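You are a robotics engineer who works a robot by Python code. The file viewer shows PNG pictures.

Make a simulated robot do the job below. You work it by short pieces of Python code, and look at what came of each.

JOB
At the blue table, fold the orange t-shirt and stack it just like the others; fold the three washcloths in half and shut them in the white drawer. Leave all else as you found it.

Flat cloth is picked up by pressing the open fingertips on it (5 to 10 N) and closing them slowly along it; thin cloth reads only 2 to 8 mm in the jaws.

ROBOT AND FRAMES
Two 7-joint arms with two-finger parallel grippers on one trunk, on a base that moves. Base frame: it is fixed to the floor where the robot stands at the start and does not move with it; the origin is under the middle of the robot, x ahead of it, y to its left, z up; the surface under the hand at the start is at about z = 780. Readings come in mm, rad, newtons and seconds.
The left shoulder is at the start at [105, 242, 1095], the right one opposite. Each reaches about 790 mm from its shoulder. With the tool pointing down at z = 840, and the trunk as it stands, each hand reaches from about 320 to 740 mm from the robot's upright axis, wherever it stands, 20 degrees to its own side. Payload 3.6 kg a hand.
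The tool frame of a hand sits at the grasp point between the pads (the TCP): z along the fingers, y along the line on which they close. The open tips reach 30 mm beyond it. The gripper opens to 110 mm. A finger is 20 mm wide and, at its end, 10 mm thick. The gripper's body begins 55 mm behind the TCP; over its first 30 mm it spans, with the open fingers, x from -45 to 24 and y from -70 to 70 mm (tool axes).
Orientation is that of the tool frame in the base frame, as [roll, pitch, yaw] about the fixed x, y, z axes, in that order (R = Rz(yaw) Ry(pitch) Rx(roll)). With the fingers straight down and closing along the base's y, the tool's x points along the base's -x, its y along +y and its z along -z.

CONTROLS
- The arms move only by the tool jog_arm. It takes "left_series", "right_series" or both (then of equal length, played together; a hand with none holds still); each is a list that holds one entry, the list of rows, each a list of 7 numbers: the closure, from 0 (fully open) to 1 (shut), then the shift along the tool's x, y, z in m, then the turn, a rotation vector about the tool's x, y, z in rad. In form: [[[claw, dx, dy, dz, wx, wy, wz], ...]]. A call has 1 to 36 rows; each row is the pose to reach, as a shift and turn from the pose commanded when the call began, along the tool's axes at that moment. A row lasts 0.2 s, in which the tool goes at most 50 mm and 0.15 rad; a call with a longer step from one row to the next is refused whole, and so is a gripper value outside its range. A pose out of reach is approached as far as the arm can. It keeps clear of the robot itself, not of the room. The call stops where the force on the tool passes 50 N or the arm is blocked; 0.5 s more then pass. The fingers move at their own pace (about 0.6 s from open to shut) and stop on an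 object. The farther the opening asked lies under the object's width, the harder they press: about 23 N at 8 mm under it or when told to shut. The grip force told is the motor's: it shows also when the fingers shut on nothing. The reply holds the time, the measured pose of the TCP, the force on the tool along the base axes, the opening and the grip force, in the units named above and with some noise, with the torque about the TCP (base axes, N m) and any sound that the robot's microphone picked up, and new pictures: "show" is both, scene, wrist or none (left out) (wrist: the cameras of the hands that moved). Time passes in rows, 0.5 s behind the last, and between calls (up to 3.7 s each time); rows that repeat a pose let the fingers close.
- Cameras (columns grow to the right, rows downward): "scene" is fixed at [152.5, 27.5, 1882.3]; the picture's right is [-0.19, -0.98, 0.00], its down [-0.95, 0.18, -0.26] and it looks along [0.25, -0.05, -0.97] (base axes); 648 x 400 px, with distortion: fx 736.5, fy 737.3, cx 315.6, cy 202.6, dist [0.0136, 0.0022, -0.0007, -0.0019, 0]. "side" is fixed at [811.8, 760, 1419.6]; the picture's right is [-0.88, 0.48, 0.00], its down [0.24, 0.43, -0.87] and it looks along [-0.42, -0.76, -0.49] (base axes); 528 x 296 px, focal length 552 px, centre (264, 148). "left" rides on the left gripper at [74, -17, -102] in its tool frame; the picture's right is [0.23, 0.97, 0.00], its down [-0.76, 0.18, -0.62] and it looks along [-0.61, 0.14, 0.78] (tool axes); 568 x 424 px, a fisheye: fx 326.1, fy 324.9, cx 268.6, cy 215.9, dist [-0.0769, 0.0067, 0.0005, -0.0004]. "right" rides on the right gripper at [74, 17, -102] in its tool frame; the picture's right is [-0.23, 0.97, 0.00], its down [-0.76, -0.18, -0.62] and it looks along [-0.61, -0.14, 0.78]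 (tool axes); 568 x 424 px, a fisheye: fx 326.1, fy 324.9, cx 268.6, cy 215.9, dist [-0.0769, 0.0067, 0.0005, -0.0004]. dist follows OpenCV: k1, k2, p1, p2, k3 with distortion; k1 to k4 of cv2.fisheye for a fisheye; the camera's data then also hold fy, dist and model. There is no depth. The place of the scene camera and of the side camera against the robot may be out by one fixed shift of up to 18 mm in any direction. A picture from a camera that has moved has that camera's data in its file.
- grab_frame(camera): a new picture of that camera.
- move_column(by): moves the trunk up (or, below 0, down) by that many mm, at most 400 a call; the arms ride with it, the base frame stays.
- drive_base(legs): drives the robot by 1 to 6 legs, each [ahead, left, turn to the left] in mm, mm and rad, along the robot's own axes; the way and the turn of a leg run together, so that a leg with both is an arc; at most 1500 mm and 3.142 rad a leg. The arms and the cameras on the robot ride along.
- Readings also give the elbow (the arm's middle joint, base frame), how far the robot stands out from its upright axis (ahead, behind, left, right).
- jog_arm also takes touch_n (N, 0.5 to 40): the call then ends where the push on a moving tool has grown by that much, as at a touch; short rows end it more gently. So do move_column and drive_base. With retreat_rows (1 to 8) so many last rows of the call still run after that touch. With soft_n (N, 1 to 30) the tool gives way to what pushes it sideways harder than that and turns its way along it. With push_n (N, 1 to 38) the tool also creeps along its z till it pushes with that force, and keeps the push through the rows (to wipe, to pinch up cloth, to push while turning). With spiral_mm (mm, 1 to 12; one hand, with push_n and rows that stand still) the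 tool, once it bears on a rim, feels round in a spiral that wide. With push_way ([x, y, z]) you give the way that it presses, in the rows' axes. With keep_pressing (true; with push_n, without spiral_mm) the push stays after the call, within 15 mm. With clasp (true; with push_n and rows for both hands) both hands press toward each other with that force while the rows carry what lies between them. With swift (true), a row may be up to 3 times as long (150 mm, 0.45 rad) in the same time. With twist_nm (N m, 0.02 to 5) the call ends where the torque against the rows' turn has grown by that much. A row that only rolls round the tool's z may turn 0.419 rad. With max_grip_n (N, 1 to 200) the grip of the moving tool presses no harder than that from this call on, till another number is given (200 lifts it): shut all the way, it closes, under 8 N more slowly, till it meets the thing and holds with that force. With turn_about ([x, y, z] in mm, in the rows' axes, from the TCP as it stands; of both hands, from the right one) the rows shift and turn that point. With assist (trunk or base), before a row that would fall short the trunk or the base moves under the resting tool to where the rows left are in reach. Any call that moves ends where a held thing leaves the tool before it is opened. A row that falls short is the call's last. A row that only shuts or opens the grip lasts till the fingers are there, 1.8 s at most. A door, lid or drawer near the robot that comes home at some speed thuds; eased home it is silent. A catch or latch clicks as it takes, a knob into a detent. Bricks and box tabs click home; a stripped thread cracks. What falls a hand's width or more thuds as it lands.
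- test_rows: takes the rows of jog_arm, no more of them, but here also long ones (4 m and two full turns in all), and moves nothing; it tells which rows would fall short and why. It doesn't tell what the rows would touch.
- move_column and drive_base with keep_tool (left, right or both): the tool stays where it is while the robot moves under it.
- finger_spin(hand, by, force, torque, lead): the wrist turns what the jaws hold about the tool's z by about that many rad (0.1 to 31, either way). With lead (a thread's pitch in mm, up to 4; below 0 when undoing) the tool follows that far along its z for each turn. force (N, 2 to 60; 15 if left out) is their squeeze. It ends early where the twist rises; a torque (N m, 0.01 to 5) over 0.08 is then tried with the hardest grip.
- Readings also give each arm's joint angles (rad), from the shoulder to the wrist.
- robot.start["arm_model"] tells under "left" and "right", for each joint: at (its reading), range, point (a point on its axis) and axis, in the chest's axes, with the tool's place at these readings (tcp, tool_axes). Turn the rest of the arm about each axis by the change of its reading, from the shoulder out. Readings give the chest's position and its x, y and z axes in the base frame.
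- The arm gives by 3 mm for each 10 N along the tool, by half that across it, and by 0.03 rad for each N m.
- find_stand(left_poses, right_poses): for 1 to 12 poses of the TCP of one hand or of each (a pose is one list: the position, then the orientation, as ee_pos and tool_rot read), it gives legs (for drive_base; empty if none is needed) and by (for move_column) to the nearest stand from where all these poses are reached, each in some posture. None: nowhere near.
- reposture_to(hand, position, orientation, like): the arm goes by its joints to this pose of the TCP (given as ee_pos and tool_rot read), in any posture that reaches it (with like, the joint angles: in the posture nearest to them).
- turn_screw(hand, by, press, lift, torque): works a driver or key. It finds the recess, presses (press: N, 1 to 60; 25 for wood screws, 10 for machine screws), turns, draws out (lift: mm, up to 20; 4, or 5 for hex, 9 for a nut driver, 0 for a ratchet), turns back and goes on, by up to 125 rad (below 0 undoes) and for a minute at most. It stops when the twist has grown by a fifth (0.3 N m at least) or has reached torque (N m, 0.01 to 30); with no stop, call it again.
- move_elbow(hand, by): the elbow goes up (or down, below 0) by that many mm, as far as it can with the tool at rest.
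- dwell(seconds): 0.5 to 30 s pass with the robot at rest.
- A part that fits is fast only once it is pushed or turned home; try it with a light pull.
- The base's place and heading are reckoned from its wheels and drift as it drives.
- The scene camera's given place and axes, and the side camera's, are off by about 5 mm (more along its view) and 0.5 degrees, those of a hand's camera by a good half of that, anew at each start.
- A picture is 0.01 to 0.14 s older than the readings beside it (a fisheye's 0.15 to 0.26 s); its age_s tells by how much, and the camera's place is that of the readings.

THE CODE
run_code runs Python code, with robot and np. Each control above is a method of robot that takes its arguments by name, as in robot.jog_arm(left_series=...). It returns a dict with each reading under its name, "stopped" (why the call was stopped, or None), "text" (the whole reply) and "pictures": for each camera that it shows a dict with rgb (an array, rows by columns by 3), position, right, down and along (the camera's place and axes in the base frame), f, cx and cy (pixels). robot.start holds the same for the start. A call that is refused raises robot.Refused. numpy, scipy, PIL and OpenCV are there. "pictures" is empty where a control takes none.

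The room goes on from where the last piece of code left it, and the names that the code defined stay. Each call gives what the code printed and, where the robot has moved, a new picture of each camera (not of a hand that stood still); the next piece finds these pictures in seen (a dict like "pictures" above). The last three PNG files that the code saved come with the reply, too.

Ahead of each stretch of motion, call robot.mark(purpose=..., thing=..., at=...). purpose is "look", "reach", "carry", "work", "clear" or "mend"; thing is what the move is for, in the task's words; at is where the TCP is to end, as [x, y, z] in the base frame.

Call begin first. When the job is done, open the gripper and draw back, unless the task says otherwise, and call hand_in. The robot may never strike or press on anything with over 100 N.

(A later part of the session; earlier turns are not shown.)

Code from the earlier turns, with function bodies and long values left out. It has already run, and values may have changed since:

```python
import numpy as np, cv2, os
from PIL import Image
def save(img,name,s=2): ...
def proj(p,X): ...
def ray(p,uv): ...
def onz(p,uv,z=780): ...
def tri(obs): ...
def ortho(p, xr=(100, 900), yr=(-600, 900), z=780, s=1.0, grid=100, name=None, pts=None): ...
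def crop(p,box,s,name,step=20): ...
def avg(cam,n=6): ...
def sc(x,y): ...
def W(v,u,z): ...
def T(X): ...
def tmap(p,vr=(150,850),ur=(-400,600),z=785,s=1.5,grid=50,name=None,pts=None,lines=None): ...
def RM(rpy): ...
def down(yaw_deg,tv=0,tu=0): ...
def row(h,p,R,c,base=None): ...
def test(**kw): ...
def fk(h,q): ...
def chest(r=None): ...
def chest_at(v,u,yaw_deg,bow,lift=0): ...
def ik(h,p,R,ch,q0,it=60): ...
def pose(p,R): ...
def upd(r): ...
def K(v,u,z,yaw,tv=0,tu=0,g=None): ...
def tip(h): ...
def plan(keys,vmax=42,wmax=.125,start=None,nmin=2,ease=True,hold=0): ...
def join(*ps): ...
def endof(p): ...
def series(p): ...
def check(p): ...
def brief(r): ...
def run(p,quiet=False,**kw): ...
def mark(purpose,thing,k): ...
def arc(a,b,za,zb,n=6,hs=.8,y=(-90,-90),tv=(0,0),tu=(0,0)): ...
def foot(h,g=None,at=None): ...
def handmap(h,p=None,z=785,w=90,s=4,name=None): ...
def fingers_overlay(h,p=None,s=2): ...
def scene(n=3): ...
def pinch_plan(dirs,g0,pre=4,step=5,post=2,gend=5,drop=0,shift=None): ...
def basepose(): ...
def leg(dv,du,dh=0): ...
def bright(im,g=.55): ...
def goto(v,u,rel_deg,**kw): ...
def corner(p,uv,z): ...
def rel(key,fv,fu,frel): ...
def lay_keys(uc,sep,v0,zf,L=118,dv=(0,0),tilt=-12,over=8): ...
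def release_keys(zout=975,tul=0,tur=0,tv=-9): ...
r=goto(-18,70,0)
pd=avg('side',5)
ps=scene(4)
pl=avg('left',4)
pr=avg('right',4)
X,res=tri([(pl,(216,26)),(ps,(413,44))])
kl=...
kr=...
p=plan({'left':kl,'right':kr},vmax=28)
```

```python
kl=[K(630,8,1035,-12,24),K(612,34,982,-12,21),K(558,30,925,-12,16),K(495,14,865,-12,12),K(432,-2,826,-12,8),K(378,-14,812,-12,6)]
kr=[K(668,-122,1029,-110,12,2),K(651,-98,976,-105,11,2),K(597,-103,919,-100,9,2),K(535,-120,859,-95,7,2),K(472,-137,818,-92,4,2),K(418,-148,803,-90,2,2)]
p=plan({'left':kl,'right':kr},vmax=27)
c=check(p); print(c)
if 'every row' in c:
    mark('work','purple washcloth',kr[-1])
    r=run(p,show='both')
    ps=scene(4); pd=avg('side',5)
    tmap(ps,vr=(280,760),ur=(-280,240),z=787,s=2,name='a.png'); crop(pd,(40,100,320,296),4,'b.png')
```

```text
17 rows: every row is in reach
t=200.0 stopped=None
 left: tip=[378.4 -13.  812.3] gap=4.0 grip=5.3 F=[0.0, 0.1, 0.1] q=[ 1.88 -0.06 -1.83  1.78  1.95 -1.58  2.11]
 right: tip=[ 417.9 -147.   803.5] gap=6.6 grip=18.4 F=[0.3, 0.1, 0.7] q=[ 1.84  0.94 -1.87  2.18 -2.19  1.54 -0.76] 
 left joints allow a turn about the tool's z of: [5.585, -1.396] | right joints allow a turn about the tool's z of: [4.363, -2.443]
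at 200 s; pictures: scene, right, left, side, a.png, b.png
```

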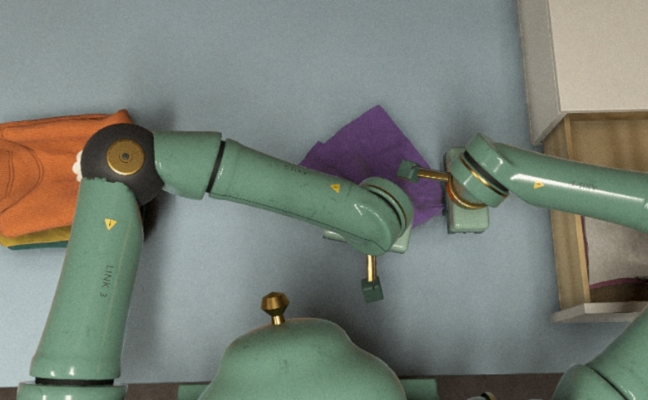

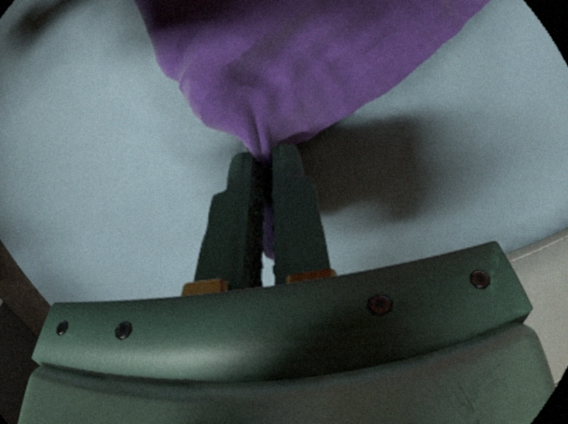

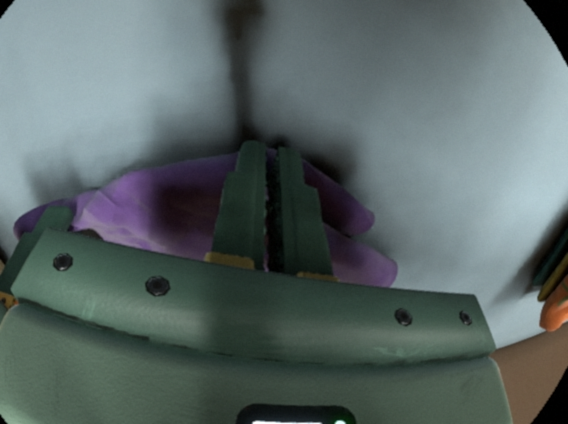

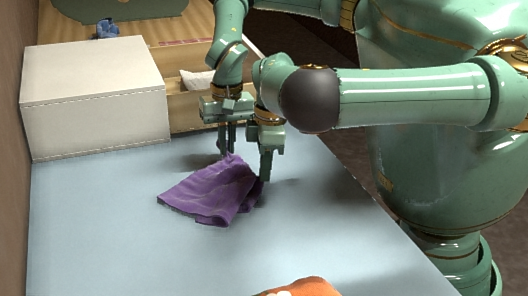

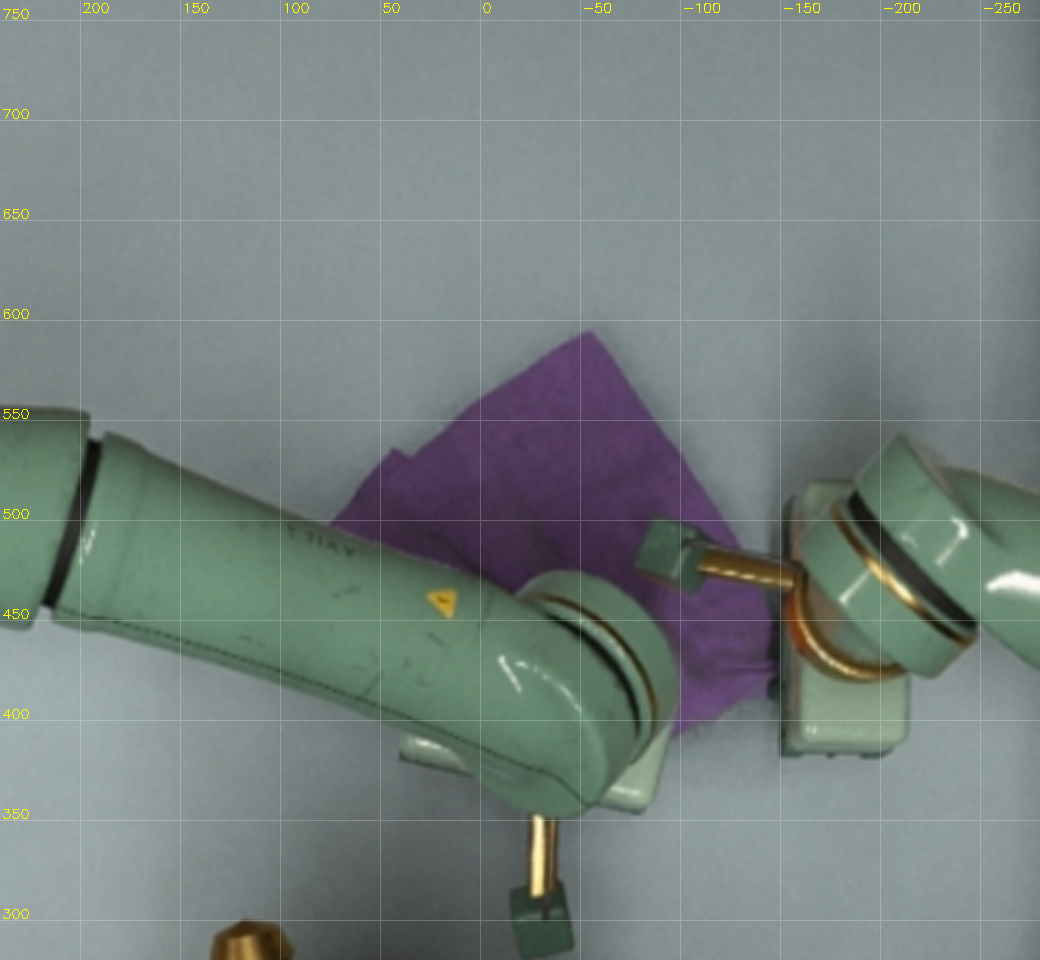

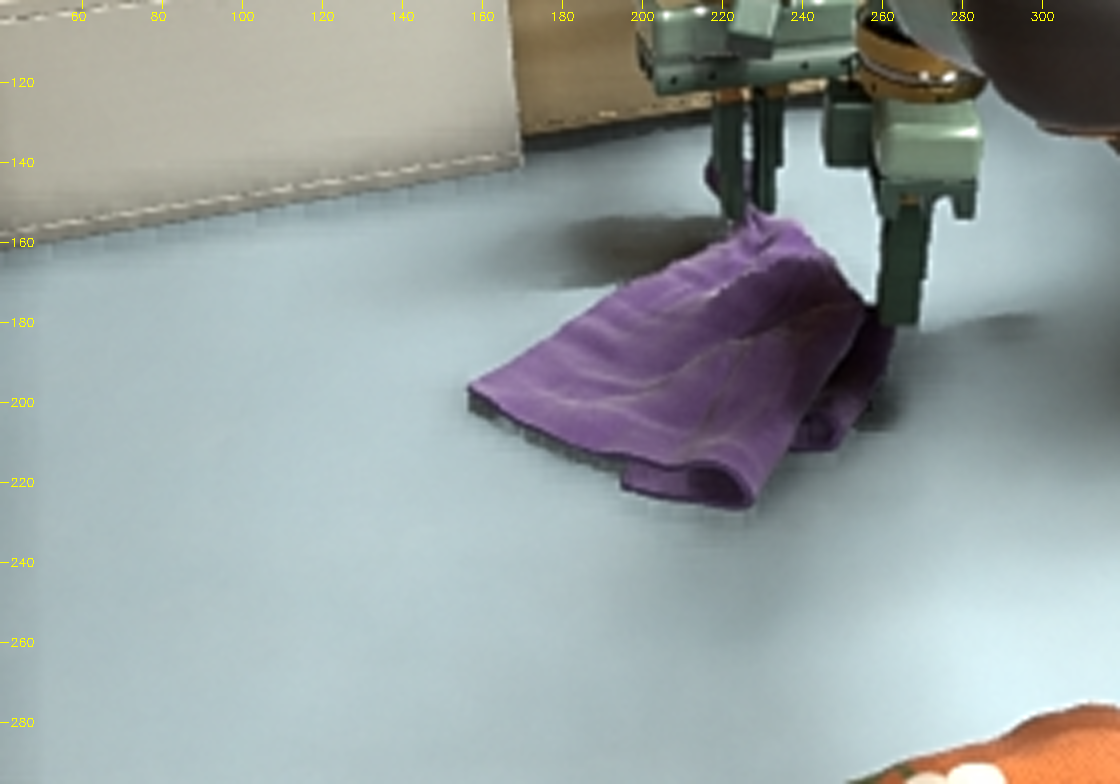

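```python
tl,tr=tip('left'),tip('right')
hold=lambda yaw:K(tr[0],tr[1],tr[2],yaw,2,2)
a=plan({'left':[K(tl[0],tl[1]+3,tl[2]+3,-12,6,g=30)],'right':[hold(-90)]},nmin=2)
kl=[K(378,5,850,-12,4,g=40),K(400,40,885,-15,2,g=44),K(470,52,888,-20,0,g=44),K(535,15,868,-24,0,g=44),K(549,-44,828,-25,0,g=44)]
kr=[hold(-90),hold(-90),hold(-86),hold(-78),hold(-72)]
b=plan({'left':kl,'right':kr},start=endof(a),vmax=38)
p=join(a,b); c=check(p); print(c)
if 'every row' in c:
    mark('reach','purple washcloth',kl[-1])
    r=run(p,show='both')
    pl=avg('left',5); pb=dict(pl); pb['rgb']=bright(pl['rgb'],.8)
    handmap('left',pb,z=788,w=100,s=4.5,name='a.png')
    pd=avg('side',5); crop(pd,(40,100,320,296),4,'b.png')
```

```text
12 rows: every row is in reach
t=202.8 stopped=None
 left: tip=[548.2 -44.4 828.2] gap=43.5 grip=0.0 F=[0.0, 0.1, 0.0] q=[ 1.75 -0.31 -1.66  0.72  2.14 -1.78  1.15]
 right: tip=[ 418.2 -147.8  803.7] gap=6.6 grip=18.2 F=[-0.1, 0.1, 0.6] q=[ 1.88  0.94 -1.9   2.17 -2.16  1.52 -1.08] 
 left joints allow a turn about the tool's z of: [4.189, -2.094] | right joints allow a turn about the tool's z of: [4.538, -2.094]
at 203 s; pictures: scene, right, left, side, a.png, b.png
```

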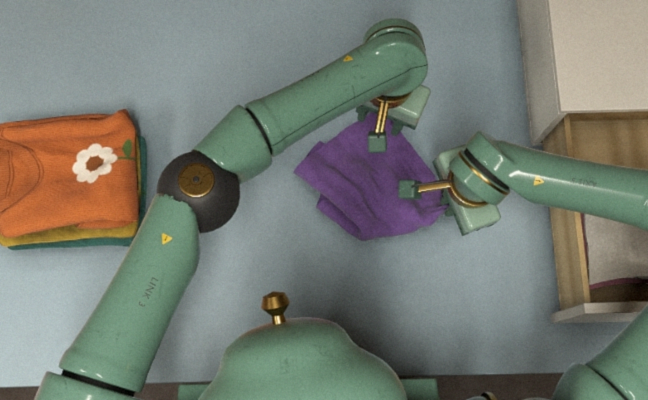

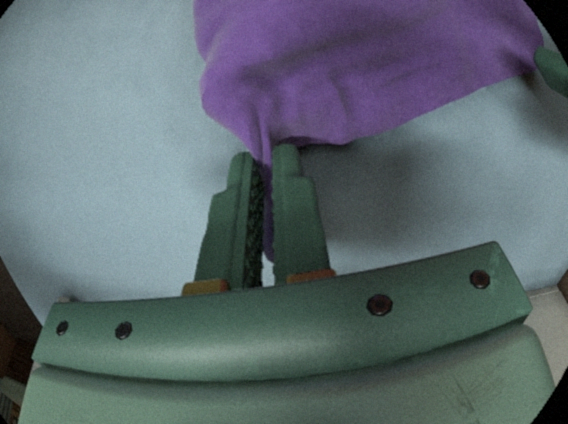

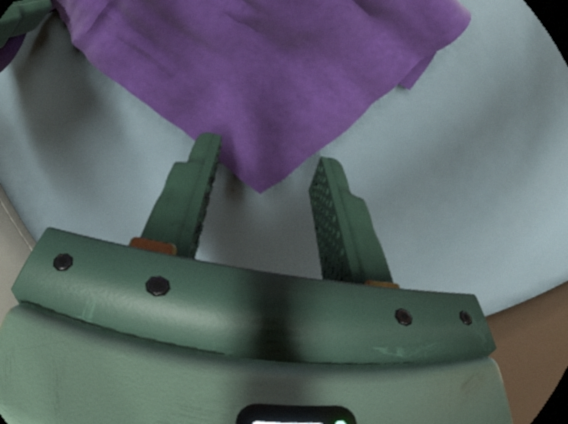

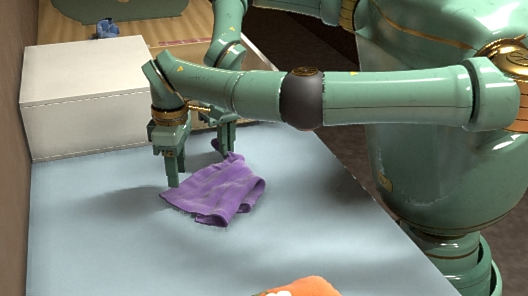

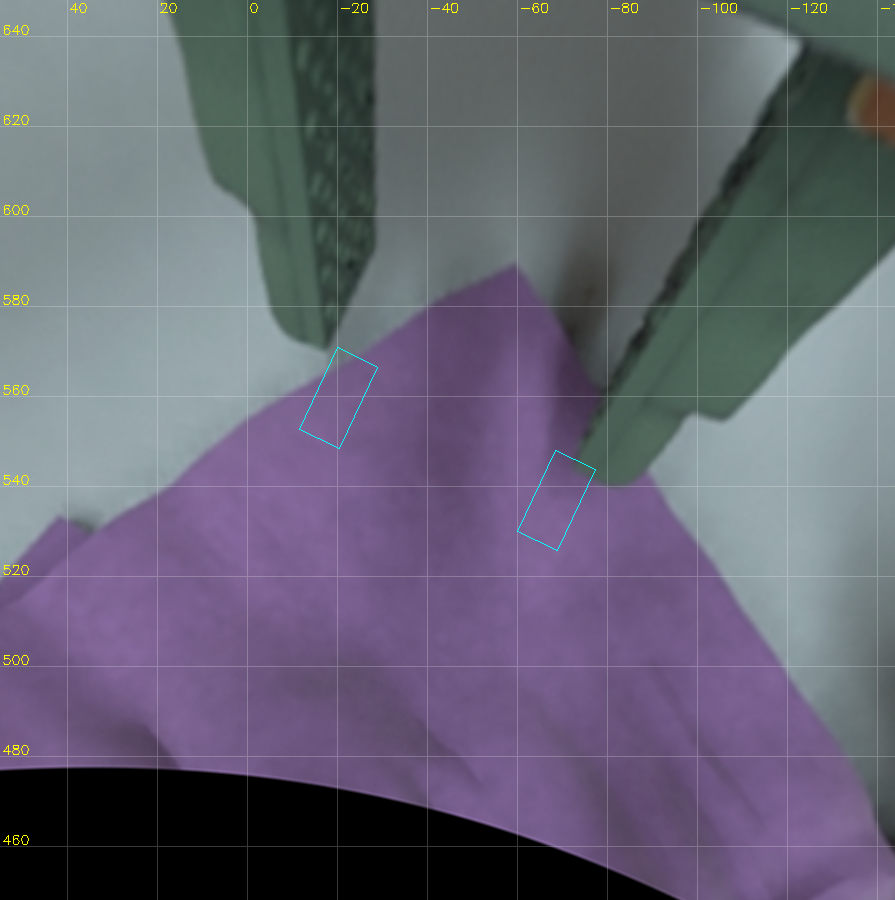

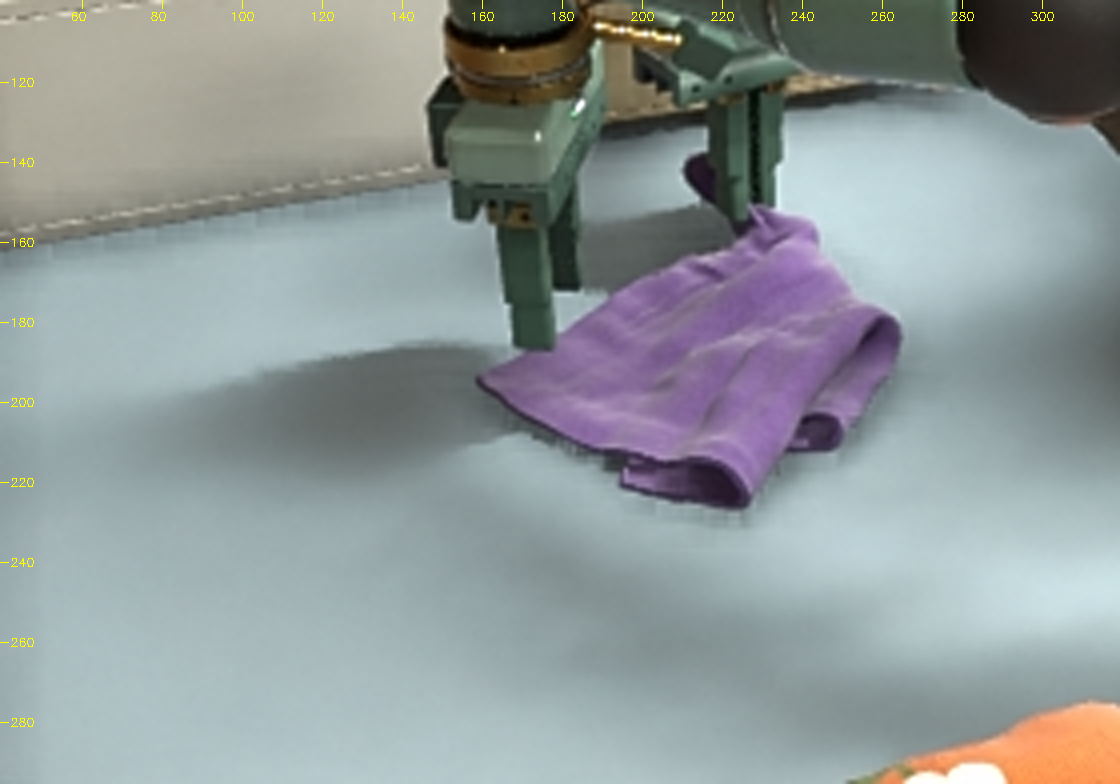

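```python
k=K(546,-51,792,-17,0,g=44)
p=plan({'left':[k]},vmax=16,nmin=3); c=check(p); print(c)
mark('reach','purple washcloth',k)
r=run(p,quiet=True)
p=pinch_plan({'left':(0,0)},44,pre=5,gend=6,step=5)
r=run(p,push_n=8,show='wrist')
pl=avg('left',4); crop(bright(pl['rgb'],.7),(60,0,460,300),3,'c.png')
```

```text
4 rows: every row is in reach
t=208.1 stopped=None
 left: tip=[546.8 -52.1 786.6] gap=4.0 grip=23.1 F=[-0.8, 0.9, 8.4] q=[ 1.67 -0.36 -1.7   0.62  2.06 -1.7   1.22]
 right: tip=[ 418.4 -147.1  803.4] gap=6.8 grip=18.4 F=[0.7, 0.6, 0.4] q=[ 1.88  0.94 -1.9   2.17 -2.16  1.52 -1.08] 
 left joints allow a turn about the tool's z of: [4.189, -1.92]
at 208 s; pictures: scene, left, side, c.png
```

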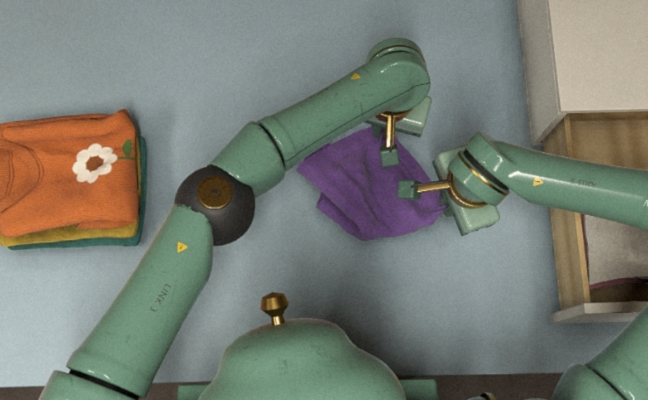

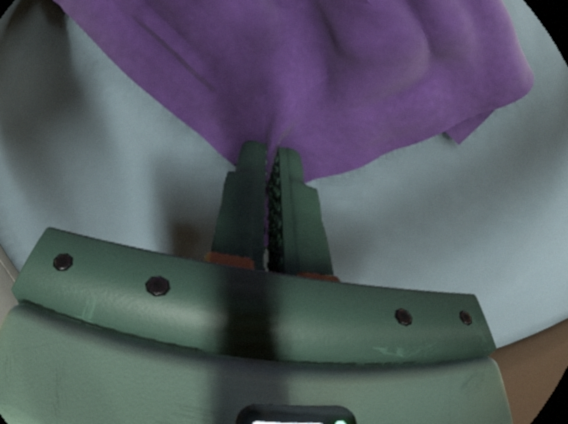

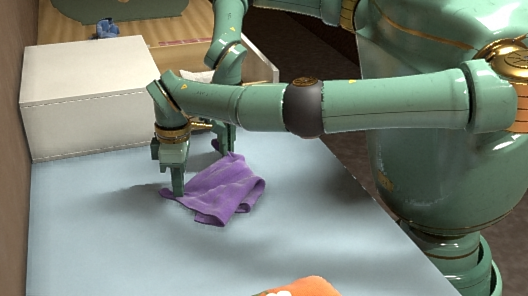

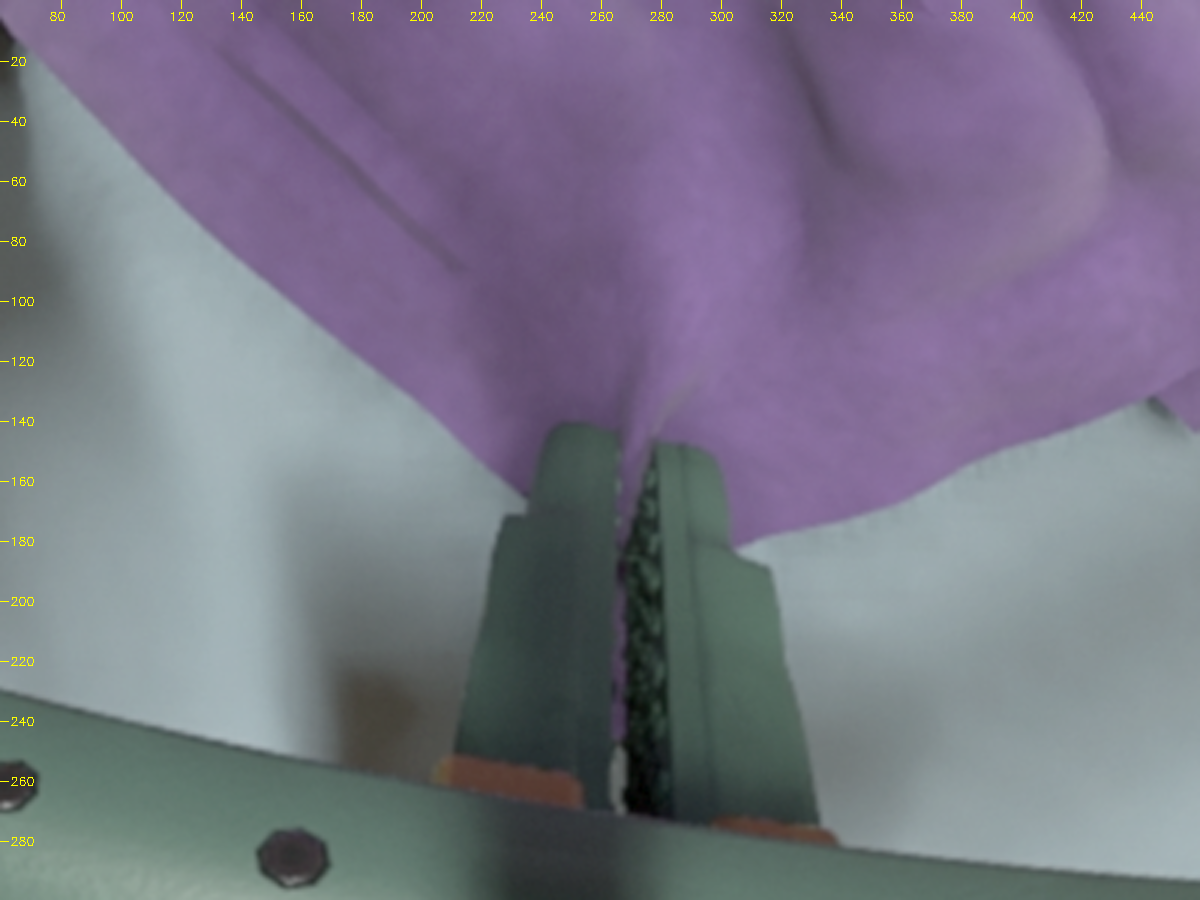

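```python
def pair(mv,mu,ang,sep,z,yl,yr,tv=0,dz=-4):
    d=np.array([np.cos(np.radians(ang)),np.sin(np.radians(ang))])*sep/2
    return K(mv+d[0],mu+d[1],z,yl,tv),K(mv-d[0],mu-d[1],z+dz,yr,tv)
tl,tr=tip('left'),tip('right')
ks=[(K(tl[0],tl[1],812,-16),K(tr[0],tr[1],815,-71,1,1)),pair(474,-80,44,162,880,-12,-64),pair(448,-35,62,164,965,1,-50),pair(412,15,81,166,1035,15,-37),pair(390,40,90,168,1065,22,-30)]
p=plan({'left':[k[0] for k in ks],'right':[k[1] for k in ks]},vmax=32)
c=check(p); print(c)
if 'every row' in c:
    mark('work','purple washcloth',ks[-1][0])
    r=run(p,show='both')
    pd=avg('side',5); crop(pd,(140,20,380,260),4,'b.png')
```

```text
13 rows: every row is in reach
t=211.2 stopped=None
 left: tip=[ 390.6  124.8 1061.8] gap=3.9 grip=23.0 F=[-1.5, -7.2, 0.0] q=[ 2.48  0.42 -1.7   1.89  2.78 -1.84  2.37]
 right: tip=[ 388.8  -41.6 1062. ] gap=6.8 grip=18.3 F=[2.2, 6.9, 0.6] q=[ 2.4   0.58 -1.61  1.98 -1.66  2.   -1.87] 
 left joints allow a turn about the tool's z of: [5.76, -0.873] | right joints allow a turn about the tool's z of: [4.887, -1.047]
at 211 s; pictures: scene, right, left, side, b.png
```

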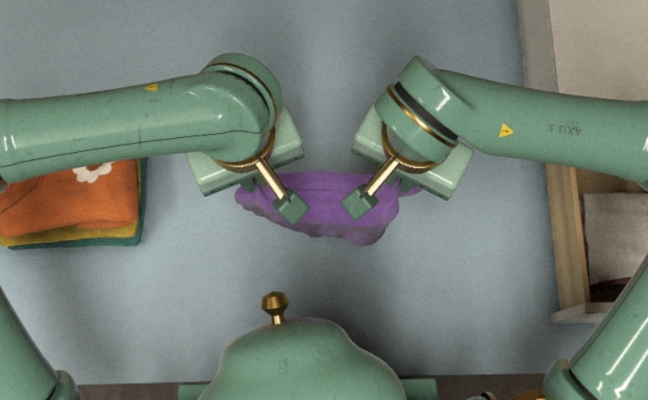

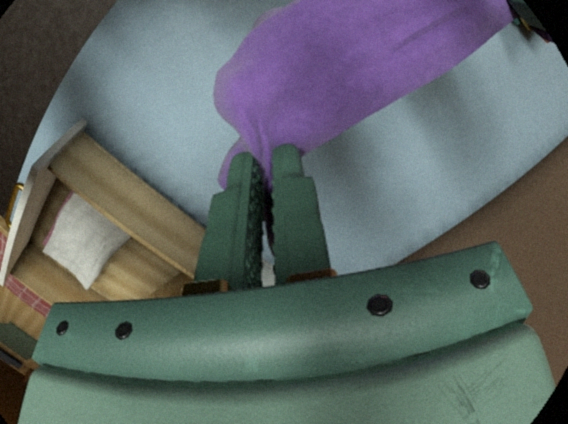

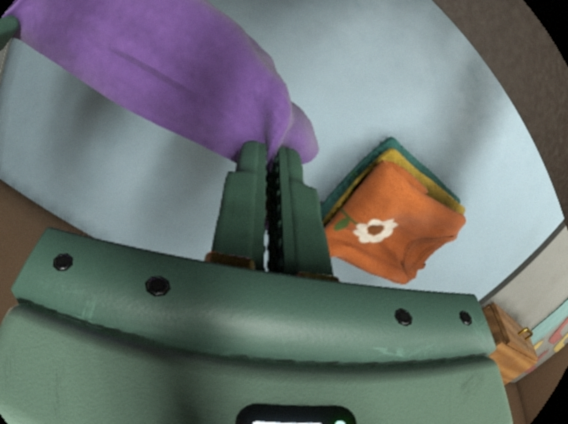

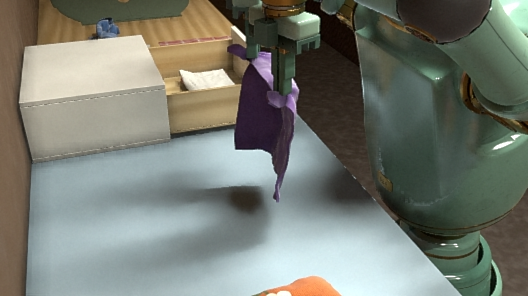

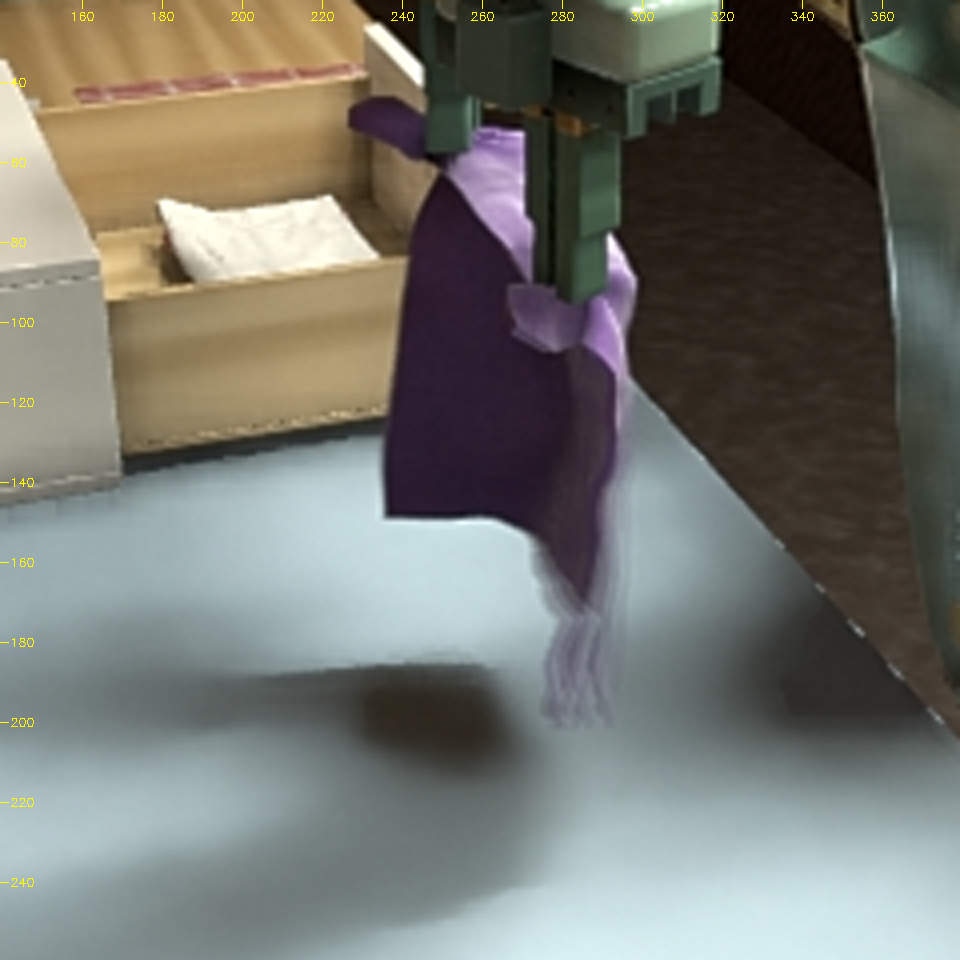

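```python
pd=avg('side',1); ps=scene(1); pr=avg('right',2); pl=avg('left',2)
print(proj(pd,W(*tip('left'))),proj(pd,W(*tip('right'))))
crop(bright(ps['rgb'],.7),(200,140,450,270),5,'a.png')
crop(bright(pd['rgb'],.5),(200,30,330,220),6,'b.png',step=10)
crop(bright(pr['rgb'],.7),(150,0,560,260),3,'c.png')
```

```text
[277.20630091  94.61394631] [246.44337582  59.75109796]
at 214 s; pictures: a.png, b.png, c.png
```

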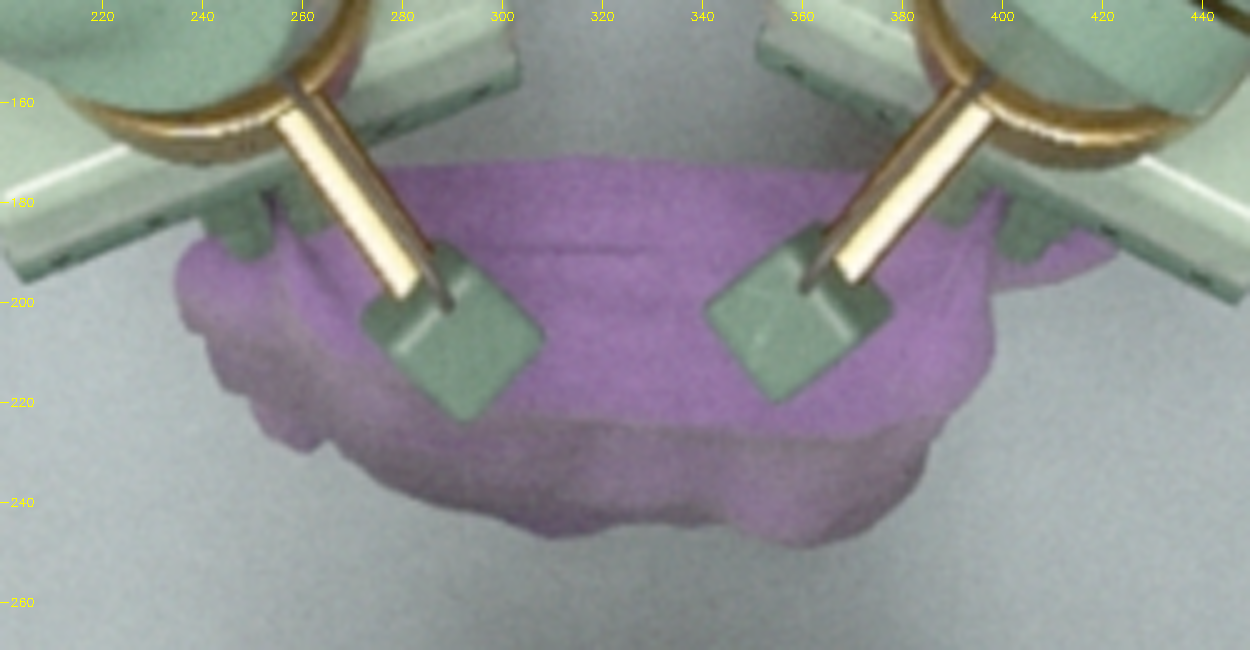

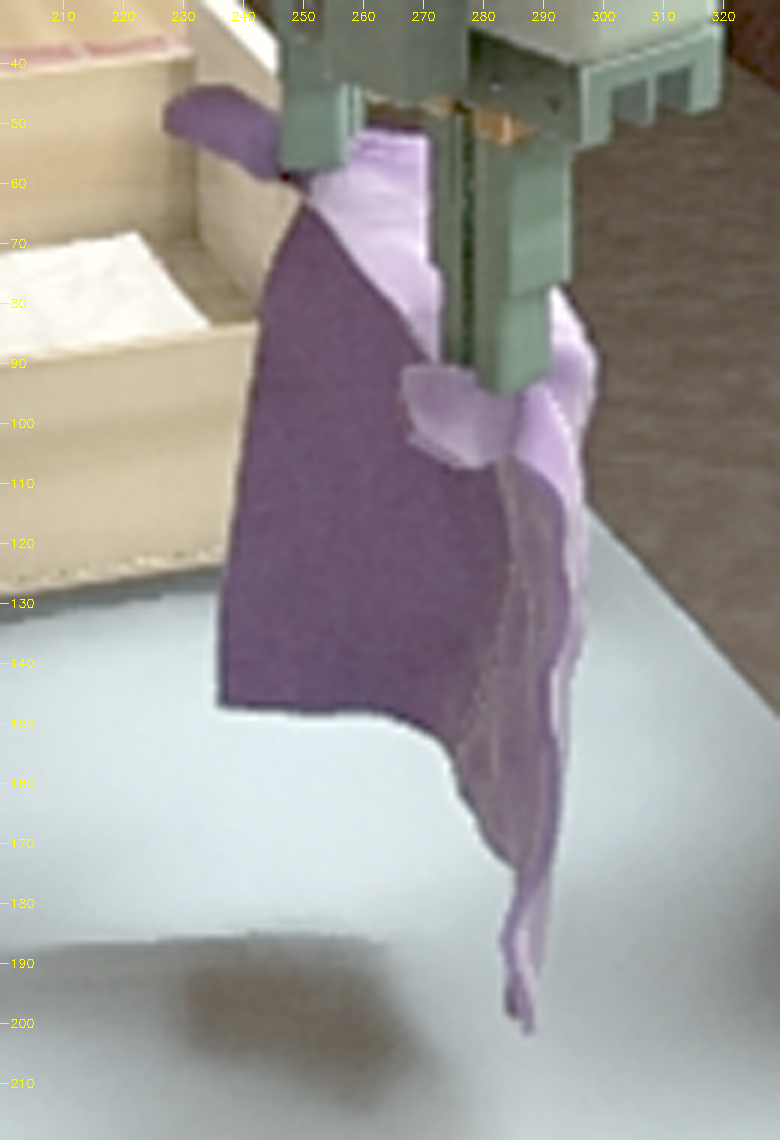

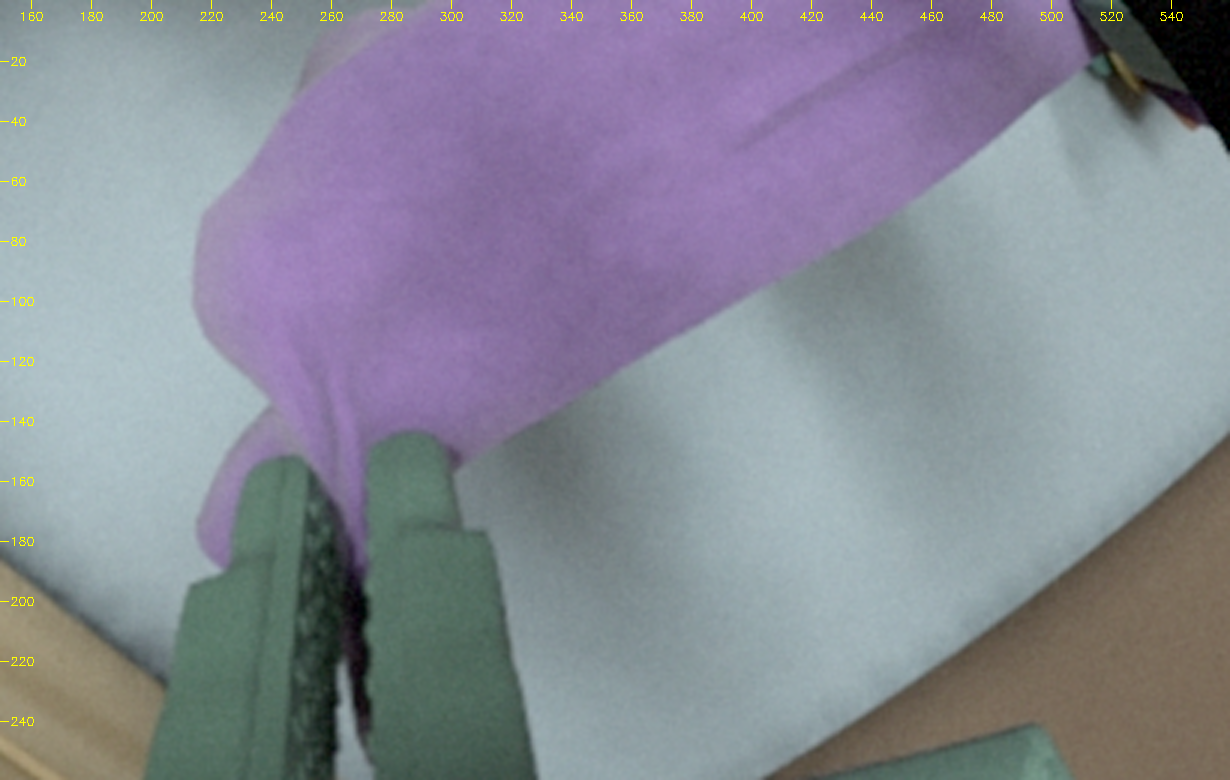

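```python
ks=[pair(386,34,90,161,1030,22,-32),pair(410,34,90,160,995,22,-33),pair(470,40,90,160,925,22,-34),pair(535,46,90,160,858,22,-35),pair(585,50,90,160,815,22,-35),pair(622,52,90,161,797,22,-35)]
p=plan({'left':[k[0] for k in ks],'right':[k[1] for k in ks]},vmax=25)
c=check(p); print(c)
if 'every row' in c:
    mark('work','purple washcloth',ks[-1][0])
    r=run(p,show='both')
    ps=scene(4); pd=avg('side',5)
    tmap(ps,vr=(280,760),ur=(-220,300),z=787,s=2,name='a.png'); crop(pd,(40,100,320,296),4,'b.png')
```

```text
16 rows: every row is in reach
t=218.0 stopped=None
 left: tip=[623.6 136.5 799. ] gap=3.8 grip=23.0 F=[-0.9, -2.7, 0.4] q=[ 1.74  0.1  -1.75  0.87  2.14 -1.67  1.66]
 right: tip=[622.8 -31.2 793.8] gap=6.6 grip=19.0 F=[0.4, 2.9, 0.3] q=[ 1.8   0.17 -1.9   0.95 -1.84  1.56 -2.24] 
 left joints allow a turn about the tool's z of: [4.712, -1.396] | right joints allow a turn about the tool's z of: [5.585, -0.698]
at 218 s; pictures: scene, right, left, side, a.png, b.png
```

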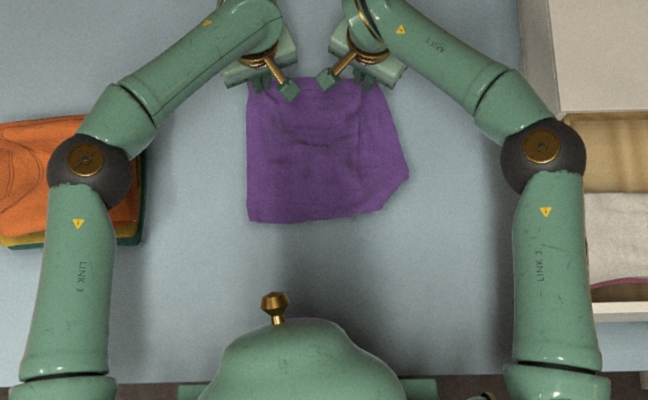

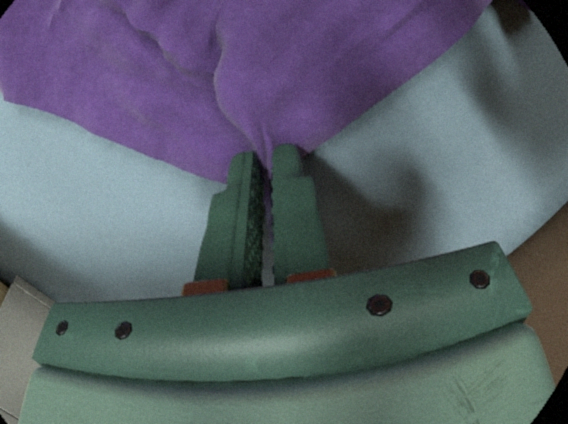

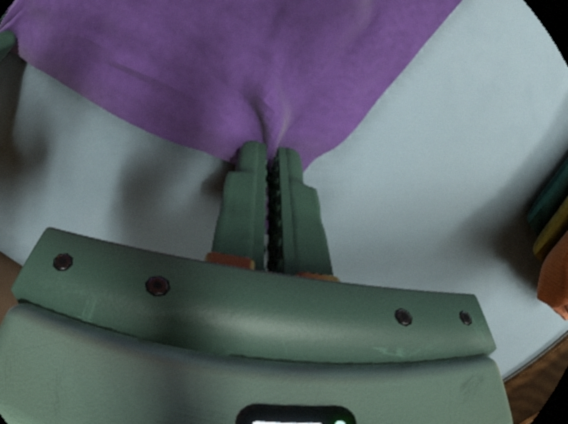

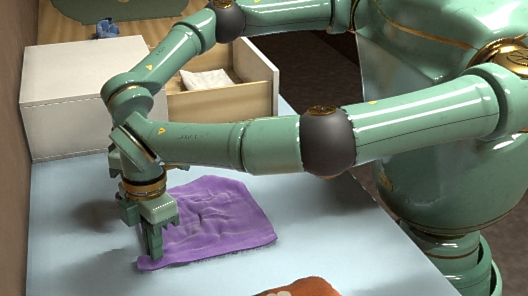

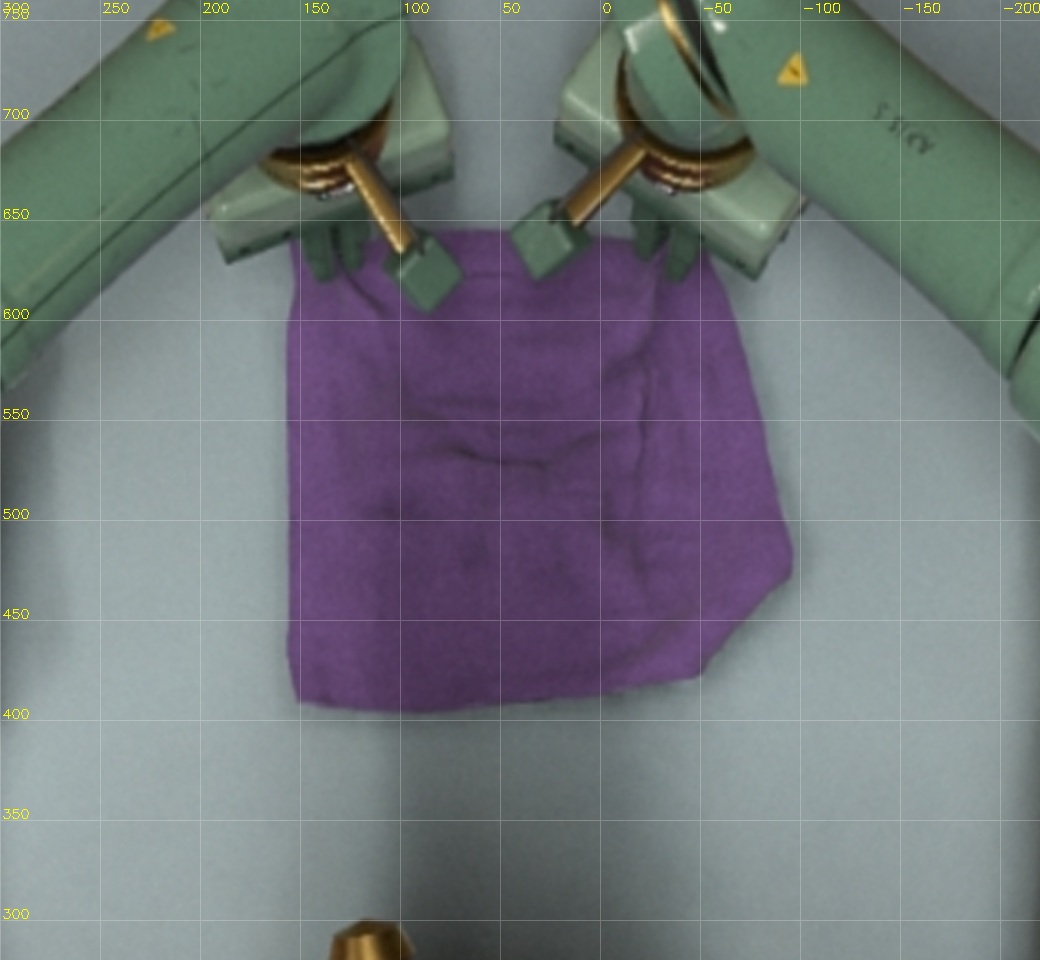

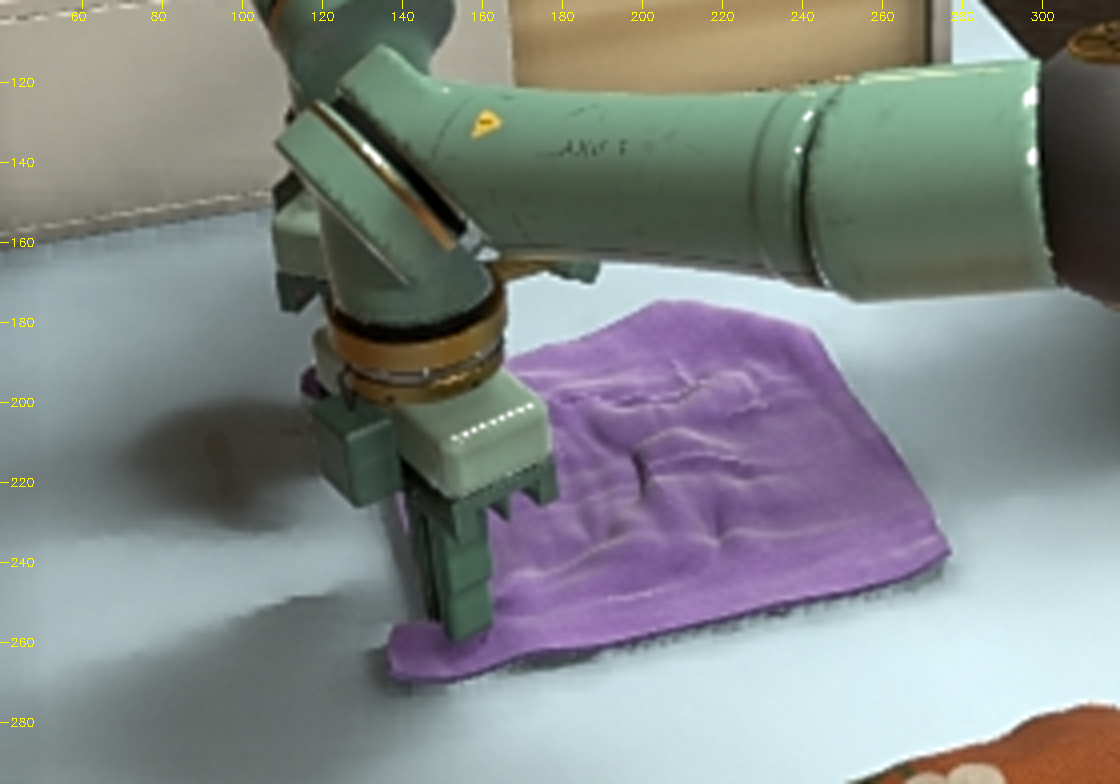

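```python
ks=[pair(655,76,90,162,799,22,-35,tv=3),pair(690,96,90,162,799,22,-35,tv=6)]
p=plan({'left':[k[0] for k in ks],'right':[k[1] for k in ks]},vmax=14)
c=check(p); print(c)
if 'every row' in c:
    mark('work','purple washcloth',ks[-1][0])
    r=run(p,show='both')
    ps=scene(4); pd=avg('side',5)
    tmap(ps,vr=(330,790),ur=(-200,320),z=787,s=2,name='a.png'); crop(pd,(40,100,320,296),4,'b.png')
```

```text
7 rows: right hand would fall short: row 6, 7 (row 6: the arm is stretched; short by 9.0 mm and 0.017 rad; the last pose is in reach with the trunk moved by -150.0 mm; with assist the robot looks for a place from which the rows are in reach)
at 218 s; pictures: scene, side
```

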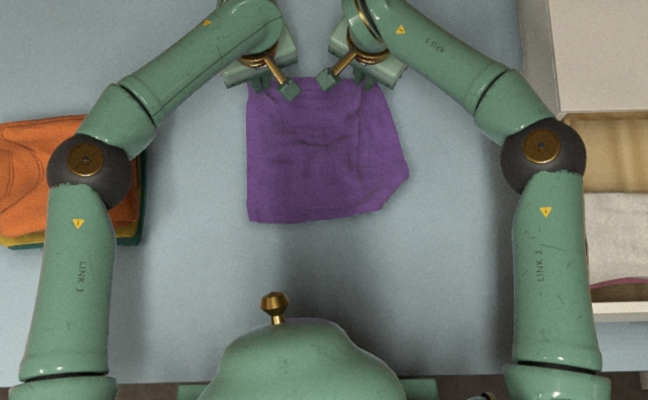

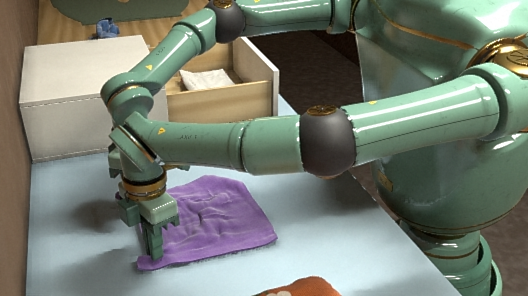

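```python
ks=[pair(652,76,90,162,801,22,-35,tv=6),pair(684,98,90,162,802,22,-35,tv=12)]
p=plan({'left':[k[0] for k in ks],'right':[k[1] for k in ks]},vmax=14)
c=check(p); print(c)
if 'every row' in c:
    mark('work','purple washcloth',ks[-1][0])
    r=run(p,show='both')
    ps=scene(4); pd=avg('side',5)
    tmap(ps,vr=(330,790),ur=(-200,320),z=787,s=2,name='a.png'); crop(pd,(40,100,320,296),4,'b.png')
```

```text
7 rows: every row is in reach
t=220.0 stopped=None
 left: tip=[683.9 180.  801.4] gap=3.8 grip=22.7 F=[-0.8, -0.8, 0.0] q=[ 1.74  0.18 -1.74  0.86  1.91 -1.45  1.52]
 right: tip=[685.2  14.2 797.2] gap=6.6 grip=18.2 F=[0.3, 0.8, 0.6] q=[ 1.75 -0.04 -1.87  0.63 -1.9   1.4  -2.22] 
 left joints allow a turn about the tool's z of: [4.538, -1.571] | right joints allow a turn about the tool's z of: [5.411, -0.698]
at 220 s; pictures: scene, right, left, side, a.png, b.png
```

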